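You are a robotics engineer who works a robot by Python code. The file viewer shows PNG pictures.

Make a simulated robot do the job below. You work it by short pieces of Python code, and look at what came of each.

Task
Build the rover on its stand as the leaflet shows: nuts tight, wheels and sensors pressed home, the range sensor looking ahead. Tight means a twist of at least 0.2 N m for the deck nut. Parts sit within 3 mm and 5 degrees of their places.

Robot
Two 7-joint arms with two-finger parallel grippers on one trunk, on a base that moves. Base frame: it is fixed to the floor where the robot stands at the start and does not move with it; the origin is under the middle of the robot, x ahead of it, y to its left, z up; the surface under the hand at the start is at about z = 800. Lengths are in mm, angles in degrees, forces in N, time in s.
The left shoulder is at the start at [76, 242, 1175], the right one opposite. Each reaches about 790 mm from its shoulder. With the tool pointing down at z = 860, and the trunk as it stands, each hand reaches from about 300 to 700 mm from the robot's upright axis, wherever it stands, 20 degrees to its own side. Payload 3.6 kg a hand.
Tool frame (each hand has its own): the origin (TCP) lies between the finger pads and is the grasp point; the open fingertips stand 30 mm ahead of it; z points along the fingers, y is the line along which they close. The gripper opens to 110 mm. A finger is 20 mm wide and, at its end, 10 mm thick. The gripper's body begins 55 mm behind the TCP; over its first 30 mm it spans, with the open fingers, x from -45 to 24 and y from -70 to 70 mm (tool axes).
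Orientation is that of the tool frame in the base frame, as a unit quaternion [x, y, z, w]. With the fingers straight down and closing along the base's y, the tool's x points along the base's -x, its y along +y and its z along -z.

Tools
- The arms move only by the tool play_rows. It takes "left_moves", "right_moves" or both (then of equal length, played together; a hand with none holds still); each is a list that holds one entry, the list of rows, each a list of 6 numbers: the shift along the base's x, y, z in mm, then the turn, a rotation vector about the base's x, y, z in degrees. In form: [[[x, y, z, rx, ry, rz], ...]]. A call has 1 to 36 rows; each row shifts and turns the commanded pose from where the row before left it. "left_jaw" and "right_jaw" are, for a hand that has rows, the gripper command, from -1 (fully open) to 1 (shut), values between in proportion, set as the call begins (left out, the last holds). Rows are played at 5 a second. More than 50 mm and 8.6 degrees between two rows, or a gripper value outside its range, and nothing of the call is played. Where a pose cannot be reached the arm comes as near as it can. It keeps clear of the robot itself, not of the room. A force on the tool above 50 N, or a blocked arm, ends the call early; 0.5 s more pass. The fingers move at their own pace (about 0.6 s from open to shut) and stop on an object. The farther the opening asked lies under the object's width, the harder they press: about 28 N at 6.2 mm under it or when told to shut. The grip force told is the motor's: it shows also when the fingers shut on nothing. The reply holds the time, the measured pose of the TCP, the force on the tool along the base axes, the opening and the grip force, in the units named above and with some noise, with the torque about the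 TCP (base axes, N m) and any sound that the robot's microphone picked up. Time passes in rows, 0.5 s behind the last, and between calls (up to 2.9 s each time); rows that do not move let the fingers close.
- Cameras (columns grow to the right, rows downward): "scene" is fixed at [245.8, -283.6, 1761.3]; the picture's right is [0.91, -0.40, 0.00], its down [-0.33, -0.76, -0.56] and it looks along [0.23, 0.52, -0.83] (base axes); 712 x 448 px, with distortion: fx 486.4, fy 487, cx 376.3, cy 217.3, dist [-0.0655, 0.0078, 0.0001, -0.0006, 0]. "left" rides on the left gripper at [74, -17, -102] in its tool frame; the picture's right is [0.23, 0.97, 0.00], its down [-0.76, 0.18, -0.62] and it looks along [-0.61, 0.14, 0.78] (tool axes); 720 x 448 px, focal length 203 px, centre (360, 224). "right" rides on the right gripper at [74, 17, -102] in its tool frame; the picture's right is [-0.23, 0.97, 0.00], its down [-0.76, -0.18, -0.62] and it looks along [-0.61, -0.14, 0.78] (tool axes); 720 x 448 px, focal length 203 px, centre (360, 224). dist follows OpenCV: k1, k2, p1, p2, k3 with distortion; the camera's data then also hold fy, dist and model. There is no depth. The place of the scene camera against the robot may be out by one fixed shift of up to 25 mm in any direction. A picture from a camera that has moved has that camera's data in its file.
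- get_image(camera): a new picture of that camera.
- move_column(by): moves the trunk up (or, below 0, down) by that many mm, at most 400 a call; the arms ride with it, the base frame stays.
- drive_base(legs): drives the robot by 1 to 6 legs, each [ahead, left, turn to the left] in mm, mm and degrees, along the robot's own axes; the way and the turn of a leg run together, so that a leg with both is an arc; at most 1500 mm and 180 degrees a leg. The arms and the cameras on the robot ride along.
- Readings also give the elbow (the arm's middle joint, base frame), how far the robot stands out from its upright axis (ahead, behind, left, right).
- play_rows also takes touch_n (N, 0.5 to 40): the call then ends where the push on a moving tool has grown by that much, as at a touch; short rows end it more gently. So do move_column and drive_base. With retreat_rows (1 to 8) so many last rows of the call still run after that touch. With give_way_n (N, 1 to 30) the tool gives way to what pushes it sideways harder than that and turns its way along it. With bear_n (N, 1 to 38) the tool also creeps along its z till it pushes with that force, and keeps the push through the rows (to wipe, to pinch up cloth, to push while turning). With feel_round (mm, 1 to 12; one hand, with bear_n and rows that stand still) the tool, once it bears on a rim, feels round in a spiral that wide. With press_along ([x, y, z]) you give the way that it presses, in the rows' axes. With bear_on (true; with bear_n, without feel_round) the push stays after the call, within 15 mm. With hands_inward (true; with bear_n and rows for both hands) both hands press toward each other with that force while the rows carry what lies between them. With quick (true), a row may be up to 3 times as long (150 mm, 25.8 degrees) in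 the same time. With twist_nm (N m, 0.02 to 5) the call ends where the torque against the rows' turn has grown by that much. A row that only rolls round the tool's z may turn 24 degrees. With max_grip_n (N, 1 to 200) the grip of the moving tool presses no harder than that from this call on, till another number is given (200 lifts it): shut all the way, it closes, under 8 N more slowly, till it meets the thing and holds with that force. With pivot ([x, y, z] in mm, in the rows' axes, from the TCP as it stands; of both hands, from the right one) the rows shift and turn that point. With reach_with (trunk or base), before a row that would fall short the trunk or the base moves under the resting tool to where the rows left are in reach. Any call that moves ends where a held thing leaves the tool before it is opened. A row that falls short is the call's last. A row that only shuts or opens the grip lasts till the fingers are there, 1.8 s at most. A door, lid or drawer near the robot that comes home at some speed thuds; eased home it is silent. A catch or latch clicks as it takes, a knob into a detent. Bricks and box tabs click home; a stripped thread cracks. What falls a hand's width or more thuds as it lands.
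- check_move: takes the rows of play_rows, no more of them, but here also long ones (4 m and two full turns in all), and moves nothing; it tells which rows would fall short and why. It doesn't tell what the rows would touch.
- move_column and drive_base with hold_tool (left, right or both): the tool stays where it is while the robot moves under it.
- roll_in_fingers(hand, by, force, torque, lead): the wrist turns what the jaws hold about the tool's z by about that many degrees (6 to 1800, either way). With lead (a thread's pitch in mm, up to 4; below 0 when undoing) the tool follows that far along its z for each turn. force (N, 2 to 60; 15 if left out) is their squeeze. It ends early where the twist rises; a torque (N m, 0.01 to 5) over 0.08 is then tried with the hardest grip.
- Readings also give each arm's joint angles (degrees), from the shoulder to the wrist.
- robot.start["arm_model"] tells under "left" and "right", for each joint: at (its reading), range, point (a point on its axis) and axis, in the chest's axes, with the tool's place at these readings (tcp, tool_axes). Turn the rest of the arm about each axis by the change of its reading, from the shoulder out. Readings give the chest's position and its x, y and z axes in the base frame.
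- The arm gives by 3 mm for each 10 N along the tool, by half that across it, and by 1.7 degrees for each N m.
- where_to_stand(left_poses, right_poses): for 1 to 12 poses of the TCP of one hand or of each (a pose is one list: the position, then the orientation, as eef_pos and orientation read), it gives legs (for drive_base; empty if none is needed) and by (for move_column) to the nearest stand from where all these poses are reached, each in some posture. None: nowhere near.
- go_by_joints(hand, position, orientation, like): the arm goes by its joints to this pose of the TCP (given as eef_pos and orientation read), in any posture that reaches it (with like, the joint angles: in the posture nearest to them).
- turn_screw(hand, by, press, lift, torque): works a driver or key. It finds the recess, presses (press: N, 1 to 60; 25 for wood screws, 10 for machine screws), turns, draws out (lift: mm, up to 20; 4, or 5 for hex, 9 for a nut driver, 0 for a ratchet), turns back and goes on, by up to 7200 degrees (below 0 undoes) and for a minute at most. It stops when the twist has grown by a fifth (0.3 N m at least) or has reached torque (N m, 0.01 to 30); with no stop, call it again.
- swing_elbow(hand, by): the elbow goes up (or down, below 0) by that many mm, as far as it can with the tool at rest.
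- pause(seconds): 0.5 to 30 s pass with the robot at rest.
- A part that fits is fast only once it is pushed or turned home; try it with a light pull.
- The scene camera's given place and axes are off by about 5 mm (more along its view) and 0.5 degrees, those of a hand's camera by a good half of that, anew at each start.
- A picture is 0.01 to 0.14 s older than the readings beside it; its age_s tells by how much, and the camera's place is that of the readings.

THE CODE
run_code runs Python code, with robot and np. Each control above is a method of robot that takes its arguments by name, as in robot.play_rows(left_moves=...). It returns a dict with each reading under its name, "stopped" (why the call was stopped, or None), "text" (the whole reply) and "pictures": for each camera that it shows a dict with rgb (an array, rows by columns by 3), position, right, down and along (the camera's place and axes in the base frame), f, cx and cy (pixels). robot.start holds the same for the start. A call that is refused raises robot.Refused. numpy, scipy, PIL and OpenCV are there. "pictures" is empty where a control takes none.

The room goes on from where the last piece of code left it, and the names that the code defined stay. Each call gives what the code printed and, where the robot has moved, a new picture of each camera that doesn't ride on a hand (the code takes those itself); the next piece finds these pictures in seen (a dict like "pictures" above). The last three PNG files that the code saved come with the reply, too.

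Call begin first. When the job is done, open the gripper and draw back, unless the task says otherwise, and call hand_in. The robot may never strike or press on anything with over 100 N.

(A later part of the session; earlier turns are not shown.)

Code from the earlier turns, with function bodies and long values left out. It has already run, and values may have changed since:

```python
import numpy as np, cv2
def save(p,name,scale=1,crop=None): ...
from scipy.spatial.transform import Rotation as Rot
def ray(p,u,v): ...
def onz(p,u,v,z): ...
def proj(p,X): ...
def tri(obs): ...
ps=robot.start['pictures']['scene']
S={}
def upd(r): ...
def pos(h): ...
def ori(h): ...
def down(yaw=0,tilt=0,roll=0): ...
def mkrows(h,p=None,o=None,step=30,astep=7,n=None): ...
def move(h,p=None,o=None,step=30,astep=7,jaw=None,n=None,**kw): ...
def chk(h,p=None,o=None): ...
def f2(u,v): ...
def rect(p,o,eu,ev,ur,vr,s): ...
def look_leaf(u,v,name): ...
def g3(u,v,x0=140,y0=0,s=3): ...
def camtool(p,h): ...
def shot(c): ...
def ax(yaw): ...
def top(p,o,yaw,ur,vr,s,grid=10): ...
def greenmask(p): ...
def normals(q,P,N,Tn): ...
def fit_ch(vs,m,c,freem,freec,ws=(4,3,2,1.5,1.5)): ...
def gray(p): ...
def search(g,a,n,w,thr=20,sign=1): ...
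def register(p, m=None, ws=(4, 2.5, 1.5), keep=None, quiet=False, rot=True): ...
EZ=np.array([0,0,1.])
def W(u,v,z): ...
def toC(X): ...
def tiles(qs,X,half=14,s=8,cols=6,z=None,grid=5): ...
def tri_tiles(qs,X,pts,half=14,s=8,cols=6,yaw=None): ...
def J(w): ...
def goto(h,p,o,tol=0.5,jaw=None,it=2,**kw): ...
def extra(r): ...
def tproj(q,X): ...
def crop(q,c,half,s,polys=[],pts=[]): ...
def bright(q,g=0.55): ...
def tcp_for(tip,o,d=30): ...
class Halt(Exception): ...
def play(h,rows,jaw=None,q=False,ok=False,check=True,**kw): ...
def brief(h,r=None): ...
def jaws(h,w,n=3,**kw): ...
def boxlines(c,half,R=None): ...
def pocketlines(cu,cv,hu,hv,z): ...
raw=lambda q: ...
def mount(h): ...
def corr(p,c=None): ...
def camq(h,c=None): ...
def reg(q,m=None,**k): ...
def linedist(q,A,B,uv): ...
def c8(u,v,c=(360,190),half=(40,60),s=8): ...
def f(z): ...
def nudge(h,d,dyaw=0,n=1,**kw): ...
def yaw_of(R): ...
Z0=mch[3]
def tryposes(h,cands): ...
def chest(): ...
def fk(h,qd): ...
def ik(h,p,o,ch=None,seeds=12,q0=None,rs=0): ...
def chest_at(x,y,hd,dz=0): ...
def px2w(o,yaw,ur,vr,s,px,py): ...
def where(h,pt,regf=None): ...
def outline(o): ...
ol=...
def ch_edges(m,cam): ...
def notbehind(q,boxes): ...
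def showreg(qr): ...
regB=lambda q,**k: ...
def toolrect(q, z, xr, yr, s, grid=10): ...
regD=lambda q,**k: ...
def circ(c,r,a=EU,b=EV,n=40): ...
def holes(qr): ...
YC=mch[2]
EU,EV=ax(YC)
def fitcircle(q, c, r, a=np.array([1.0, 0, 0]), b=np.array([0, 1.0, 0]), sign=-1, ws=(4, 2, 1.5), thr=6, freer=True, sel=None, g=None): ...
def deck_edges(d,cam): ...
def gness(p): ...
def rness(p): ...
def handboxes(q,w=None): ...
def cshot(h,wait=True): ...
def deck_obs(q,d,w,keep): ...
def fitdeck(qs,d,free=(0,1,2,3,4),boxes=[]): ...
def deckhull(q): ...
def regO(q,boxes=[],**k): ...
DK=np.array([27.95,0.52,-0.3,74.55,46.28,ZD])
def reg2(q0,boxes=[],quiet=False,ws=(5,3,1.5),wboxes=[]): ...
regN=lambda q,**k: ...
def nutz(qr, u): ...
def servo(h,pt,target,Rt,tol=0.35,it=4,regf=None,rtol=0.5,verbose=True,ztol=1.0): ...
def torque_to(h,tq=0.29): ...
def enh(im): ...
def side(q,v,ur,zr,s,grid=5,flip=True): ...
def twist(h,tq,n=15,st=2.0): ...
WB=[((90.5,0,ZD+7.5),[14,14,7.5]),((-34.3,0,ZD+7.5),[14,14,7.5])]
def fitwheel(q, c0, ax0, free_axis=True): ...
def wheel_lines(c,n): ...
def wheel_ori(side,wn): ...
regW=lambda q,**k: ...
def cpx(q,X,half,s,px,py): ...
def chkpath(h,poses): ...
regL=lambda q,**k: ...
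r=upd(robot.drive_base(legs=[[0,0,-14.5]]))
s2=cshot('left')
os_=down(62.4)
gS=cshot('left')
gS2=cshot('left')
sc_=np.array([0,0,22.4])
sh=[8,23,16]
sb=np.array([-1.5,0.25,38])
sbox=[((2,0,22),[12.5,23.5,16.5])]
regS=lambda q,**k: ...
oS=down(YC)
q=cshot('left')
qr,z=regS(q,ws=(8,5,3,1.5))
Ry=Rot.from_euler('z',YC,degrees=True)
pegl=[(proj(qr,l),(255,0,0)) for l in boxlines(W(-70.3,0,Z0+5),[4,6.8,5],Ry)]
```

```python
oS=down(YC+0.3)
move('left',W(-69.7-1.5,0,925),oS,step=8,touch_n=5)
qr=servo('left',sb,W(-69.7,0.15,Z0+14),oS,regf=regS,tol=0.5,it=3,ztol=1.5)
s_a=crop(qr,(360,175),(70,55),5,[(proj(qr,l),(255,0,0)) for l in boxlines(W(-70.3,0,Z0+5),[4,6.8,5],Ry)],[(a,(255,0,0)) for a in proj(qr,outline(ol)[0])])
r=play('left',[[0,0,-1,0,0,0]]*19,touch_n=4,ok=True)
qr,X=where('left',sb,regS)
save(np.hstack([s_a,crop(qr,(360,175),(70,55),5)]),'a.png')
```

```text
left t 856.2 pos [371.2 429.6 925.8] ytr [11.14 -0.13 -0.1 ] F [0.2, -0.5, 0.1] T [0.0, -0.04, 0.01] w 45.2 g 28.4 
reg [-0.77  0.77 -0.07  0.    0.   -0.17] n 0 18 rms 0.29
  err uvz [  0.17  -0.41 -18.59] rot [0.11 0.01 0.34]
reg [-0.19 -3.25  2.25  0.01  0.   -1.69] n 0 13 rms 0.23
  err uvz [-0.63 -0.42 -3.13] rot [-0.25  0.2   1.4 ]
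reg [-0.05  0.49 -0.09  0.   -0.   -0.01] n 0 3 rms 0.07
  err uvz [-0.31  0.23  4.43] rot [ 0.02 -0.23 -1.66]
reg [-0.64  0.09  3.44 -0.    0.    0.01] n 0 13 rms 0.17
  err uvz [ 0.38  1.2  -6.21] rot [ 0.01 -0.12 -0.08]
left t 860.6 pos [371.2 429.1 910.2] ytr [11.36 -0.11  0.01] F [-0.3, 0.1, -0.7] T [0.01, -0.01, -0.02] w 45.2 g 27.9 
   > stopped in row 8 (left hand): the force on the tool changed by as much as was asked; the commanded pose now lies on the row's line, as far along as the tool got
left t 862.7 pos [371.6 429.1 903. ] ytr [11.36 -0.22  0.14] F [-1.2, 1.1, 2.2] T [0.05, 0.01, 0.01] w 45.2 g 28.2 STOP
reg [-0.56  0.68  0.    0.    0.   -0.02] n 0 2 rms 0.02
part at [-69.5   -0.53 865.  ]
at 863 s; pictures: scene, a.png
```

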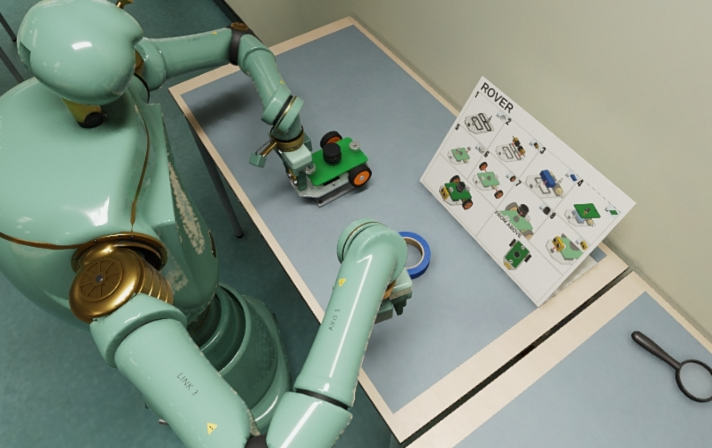

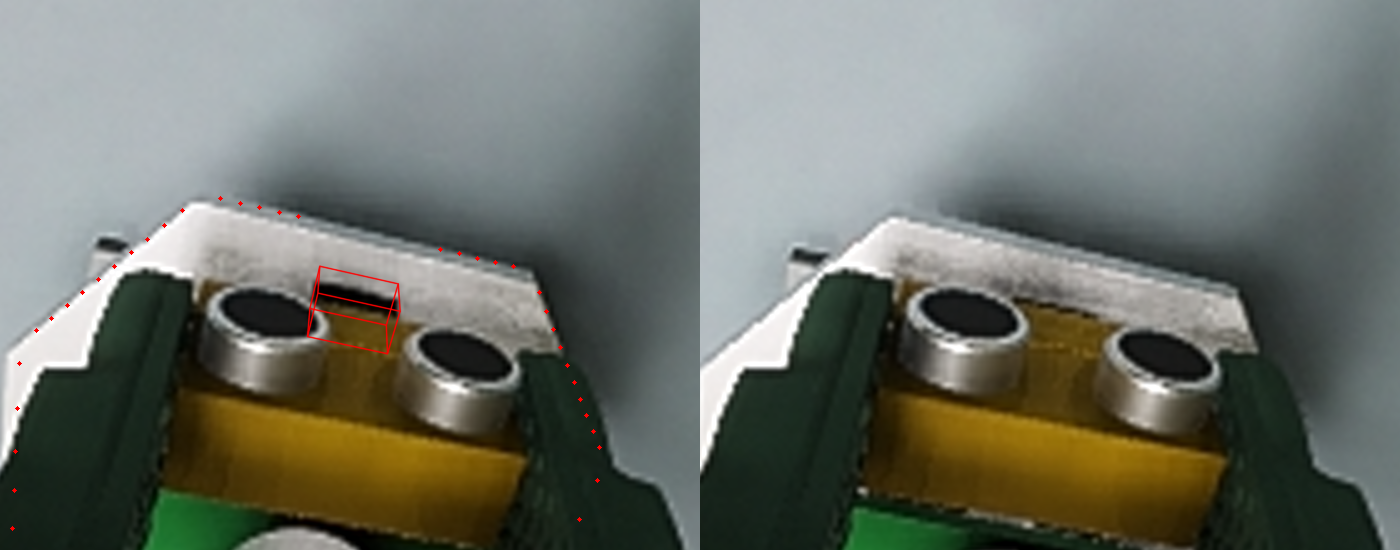

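```python
q=cshot('left'); brief('left')
im=top(q,W(0,0,Z0),YC,(-100,-50),(-40,40),12,5)
cv2.polylines(im,[np.array([[(u+100)*12,(40-v)*12] for u,v in[(-60,45.2),(-81.87,27.75),(-81.87,-27.75),(-60,-45.2)]]).round().astype(np.int32)],False,(255,0,0),1)
save(im,'a.png'); print(toC(q['tcp']+q['rot'].apply(sb)))
```

```text
left t 863.7 pos [371.6 429.  903.1] ytr [11.48 -0.1   0.13] F [-0.5, 2.8, 1.6] T [0.09, 0.05, -0.01] w 45.2 g 28.2 
[-69.09  -1.33 865.1 ]
at 864 s; pictures: scene, a.png
```

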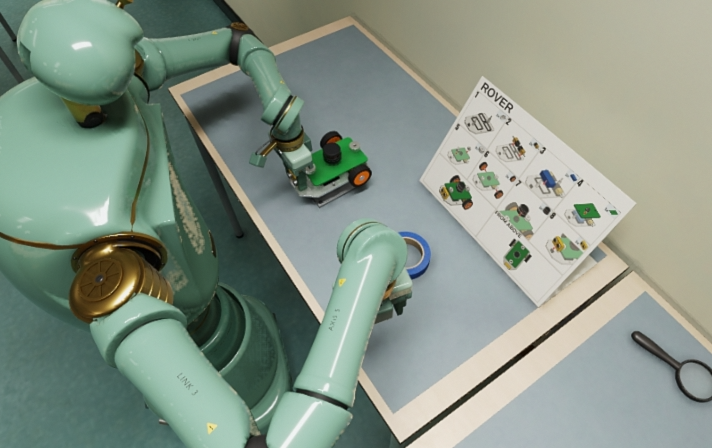

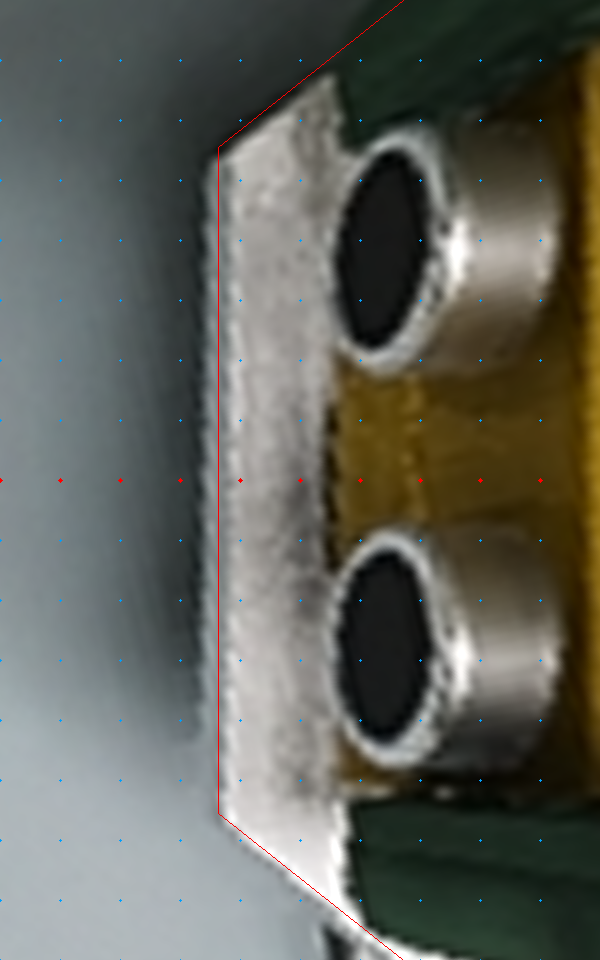

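```python
nudge('left',0.7*EV+[0,0,0.8])
r=play('left',[[0]*6]*3,bear_n=10,feel_round=2,ok=True)
q=cshot('left'); brief('left'); print(toC(q['tcp']+q['rot'].apply(sb)))
save(crop(q,(360,185),(70,60),7,[(tproj(q,l),(255,0,0)) for l in boxlines(sb-[0,0,16],[8,23,16])]),'a.png')
```

```text
left t 864.2 pos [370.3 429.3 904.6] ytr [11.36 -0.25 -0.21] F [0.3, -0.6, 0.3] T [-0.01, -0.01, 0.02] w 45.2 g 27.7 
   > the left tool went since the first touch: [0.2, 1.5, -10.2]
   > heard: snap
   > stopped in row 3 (left hand): it sank and bears again, or is held from two sides; the commanded pose is now the measured one
left t 868.0 pos [371.2 430.8 893.1] ytr [11.36 -0.24 -0.09] F [-1.1, -0.2, 0.6] T [0.0, 0.02, 0.0] w 45.2 g 28.1 STOP
left t 868.5 pos [371.2 430.8 893.1] ytr [11.36 -0.24 -0.09] F [-1.5, 0.3, 1.9] T [0.02, 0.01, -0.03] w 45.2 g 27.9 
[-69.22   0.37 855.09]
at 869 s; pictures: scene, a.png
```

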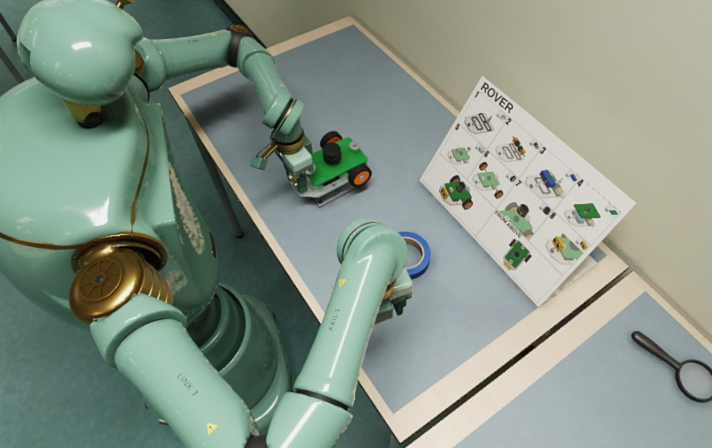

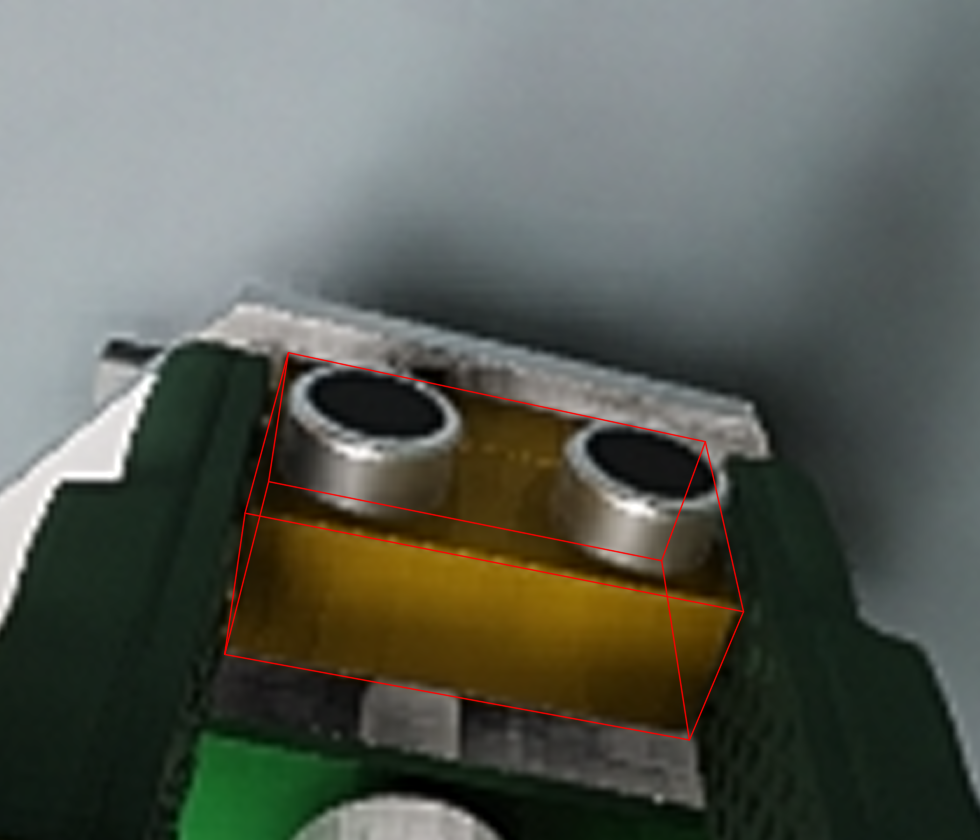

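```python
jaws('left',62)
move('left',pos('left')+[0,0,100],step=12)
move('left',W(45,0,1020),down(YC),step=25,jaw=-1)
WB.append(((-73,0,Z0+16),[12,24,17]))
f1=cshot('left'); f1r,z=reg2(f1,ws=(6,4,2,1.5))
ls=[]
for c,h_ in [(W(-70,0,Z0+16),[8,23,16])]: ls+=boxlines(c,h_,Ry)
for s in(1,-1): ls+=[circ(W(62,s*v,866.5),29,EU,EZ) for v in(58,74)]
ls+=[circ(W(28,0.3,921.5),19)]+[circ(W(u,0,896),13) for u in(-34.3,90.5)]
save(crop(f1r,(360,125),(130,120),4.5,[(proj(f1r,l),(255,0,0)) for l in ls]),'a.png')
if chkpath('left',[(W(25,120,1020),down(-79,60)),(W(25,85,945),down(-79,80))]):
    move('left',W(25,120,1020),down(-79,60),step=25,astep=6)
    move('left',W(25,85,950),down(-79,80),step=12,touch_n=8)
    f2_=cshot('left'); save(side(f2_,0,(-110,140),(790,940),5.5,10),'b.png')
```

```text
left t 869.9 pos [371.6 430.7 892.7] ytr [11.36 -0.24 -0.09] F [0.5, 0.1, -0.4] T [-0.01, 0.01, -0.01] w 62.3 g 0.0 
left t 872.7 pos [371.8 432.1 992.8] ytr [11.36 -0.34  0.03] F [-0.2, -0.9, 0.4] T [0.02, 0.0, 0.01] w 62.3 g 0.0 
left t 874.2 pos [ 485.1  452.6 1017.6] ytr [11.36  0.01  0.11] F [0.2, -0.2, 1.0] T [0.02, -0.03, -0.02] w 109.6 g 0.0 
reg [ 0.35  1.33  0.54  0.02 -0.    0.65] n 46 21 rms 0.18
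every row is in reach
left t 878.6 pos [ 443.4  564.4 1020.7] ytr [-79.26  60.09   0.07] F [-0.8, 0.6, 0.8] T [-0.02, 0.01, 0.01] w 109.6 g 0.1 
left t 882.1 pos [448.6 531.7 950.6] ytr [-78.3   79.9   -0.69] F [-0.2, 0.8, -0.4] T [0.01, -0.01, 0.0] w 109.6 g 0.1
at 883 s; pictures: scene, a.png, b.png
```

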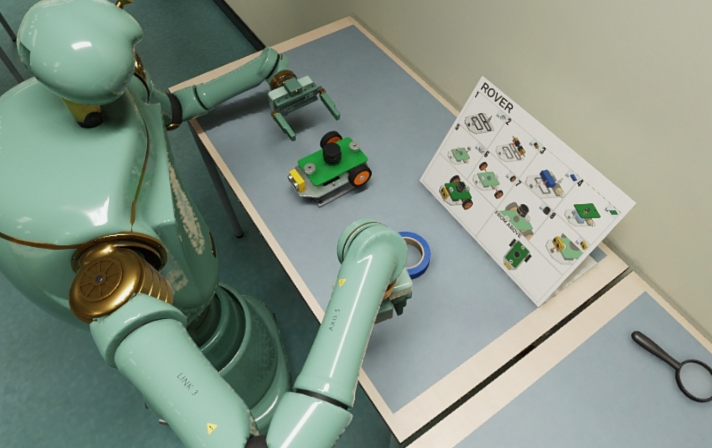

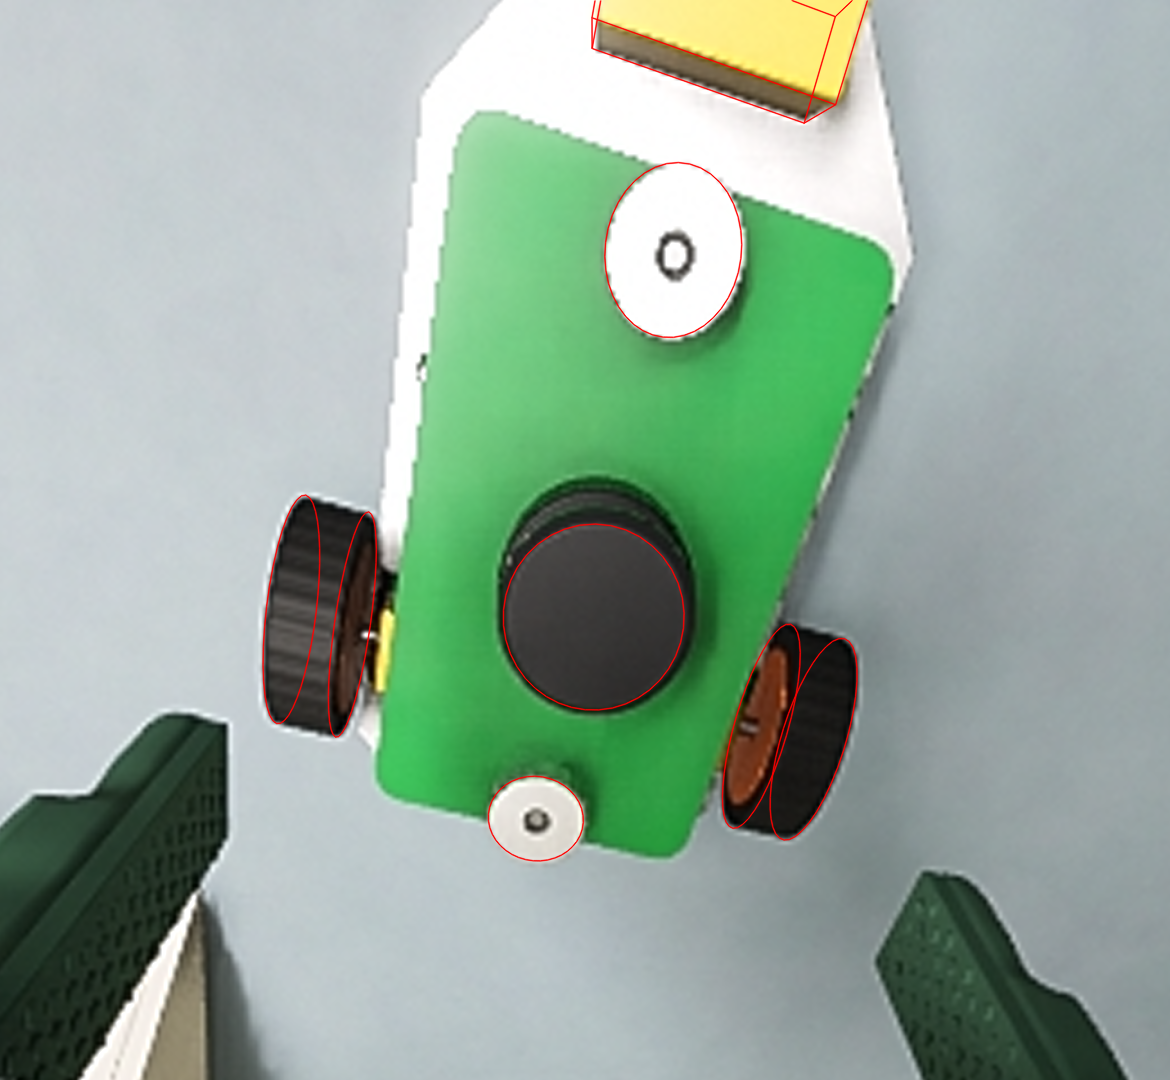

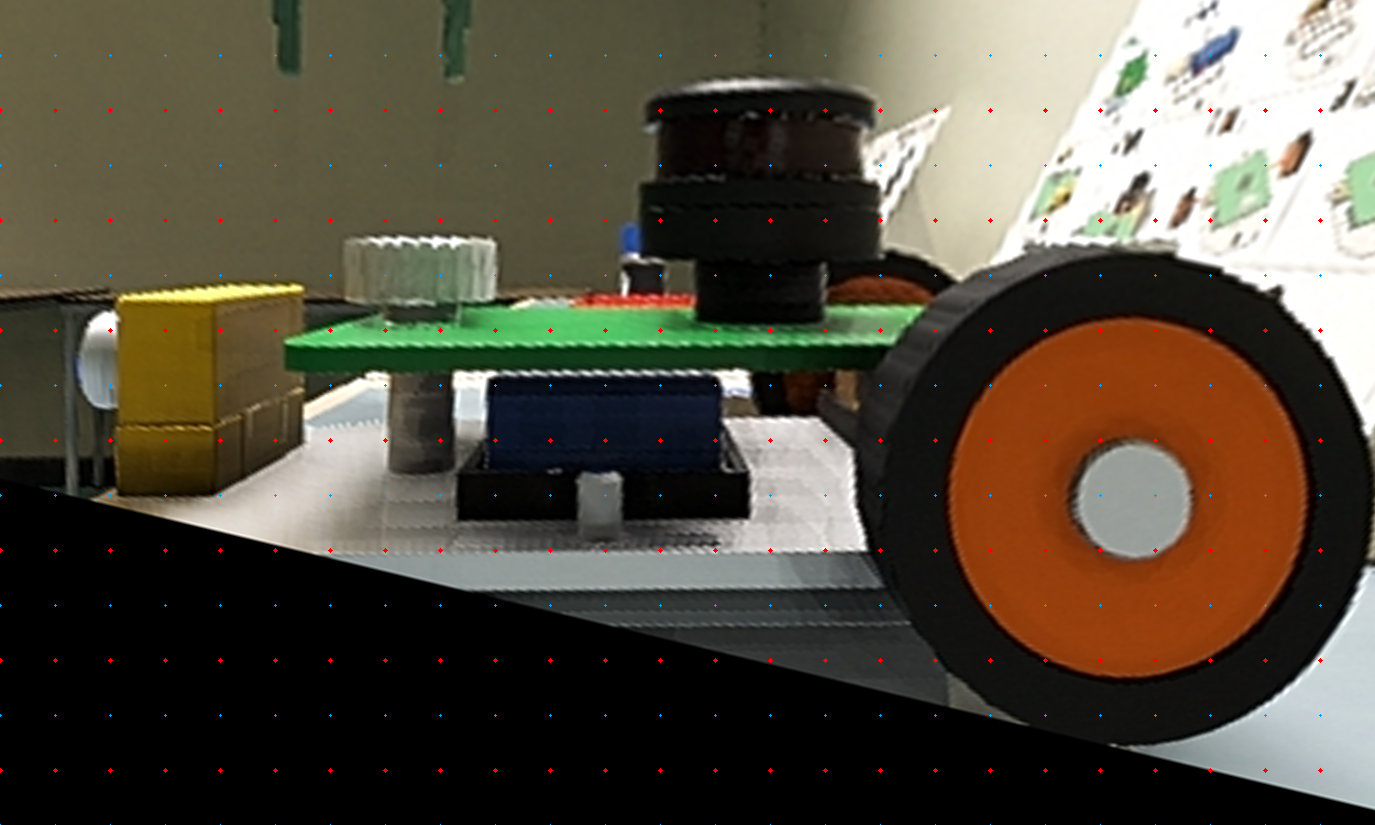

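```python
move('left',W(25,170,1030),down(-79,55),step=20)
move('left',W(0,290,1060),down(-30,10),step=30,jaw=-1)
jaws('right',110)
move('right',[330,-120,1060],down(-90),step=35)
upd(robot.pause(seconds=2)); brief('left'); brief('right')
fin=shot('scene')
save(np.hstack([cv2.resize(p['rgb'][90:400,260:660],None,fx=1.8,fy=1.8,interpolation=cv2.INTER_CUBIC) for p in (seen0 if 'seen0' in globals() else ps,fin)]),'a.png')
save(fin,'b.png',7,(270,115,400,220))
```

```text
left t 884.3 pos [ 431.5  616.7 1029.3] ytr [-79.53  54.67   0.25] F [0.6, 0.0, -0.9] T [0.0, -0.01, 0.02] w 109.6 g 0.1 
left t 886.8 pos [ 384.3  729.9 1059.1] ytr [-29.94  10.27   0.25] F [0.4, 1.3, 0.3] T [-0.01, -0.02, -0.01] w 109.6 g 0.2 
right t 887.7 pos [ 378.1   -1.3 1022. ] ytr [-92.59   0.08   0.08] F [0.1, 0.4, 0.1] T [0.04, -0.01, 0.0] w 109.6 g 0.1 
right t 889.0 pos [ 329.4 -122.2 1060.9] ytr [-90.16  -0.     0.16] F [0.0, 0.2, -0.1] T [-0.02, 0.03, -0.01] w 109.6 g 0.0 
left t 891.0 pos [ 384.3  729.6 1059.1] ytr [-30.16  10.26   0.27] F [-0.2, 0.3, 0.1] T [-0.01, 0.0, 0.0] w 109.6 g 0.1 
right t 891.0 pos [ 329.6 -122.  1060.6] ytr [-90.24   0.08  -0.08] F [-0.3, -0.2, -0.5] T [-0.03, 0.01, 0.01] w 109.6 g 0.1
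at 891 s; pictures: scene, a.png, b.png
```

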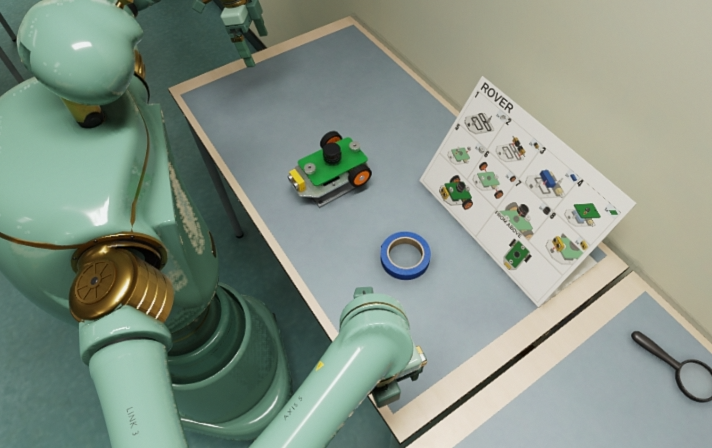

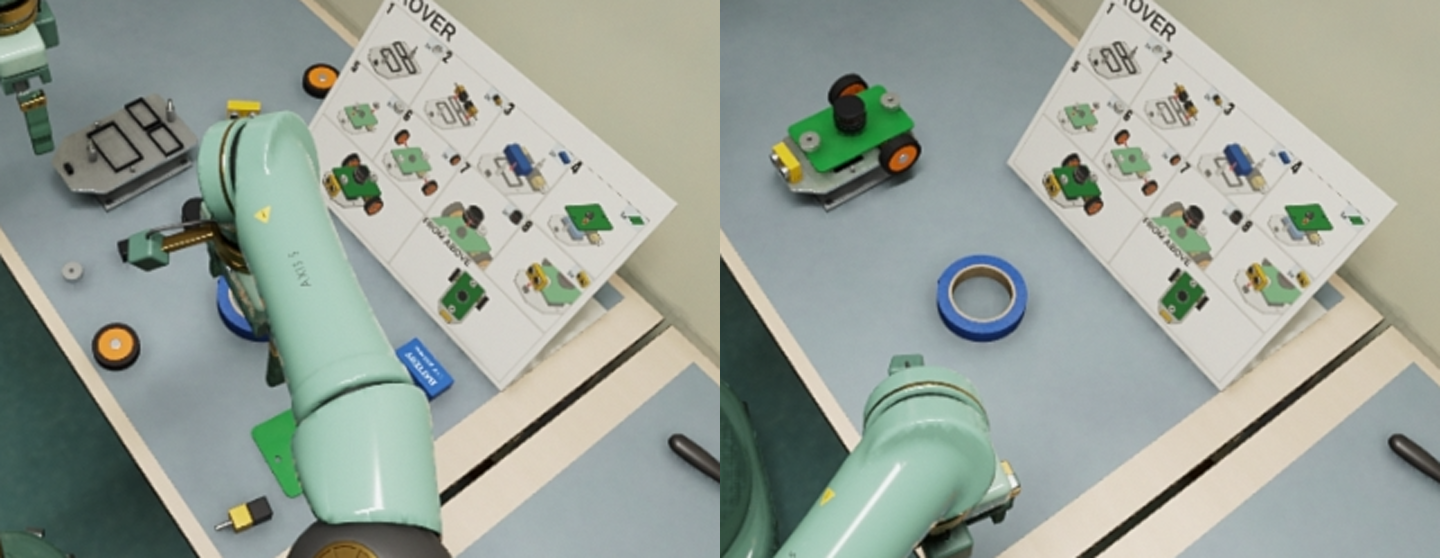

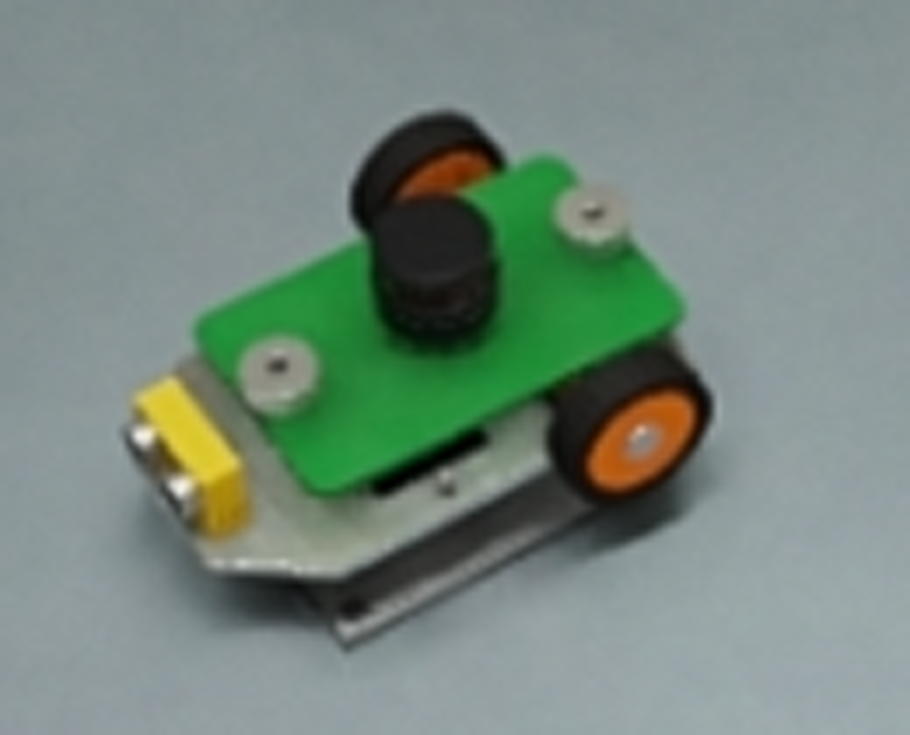

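Request:
hand_in()

```text
Handed in.
```

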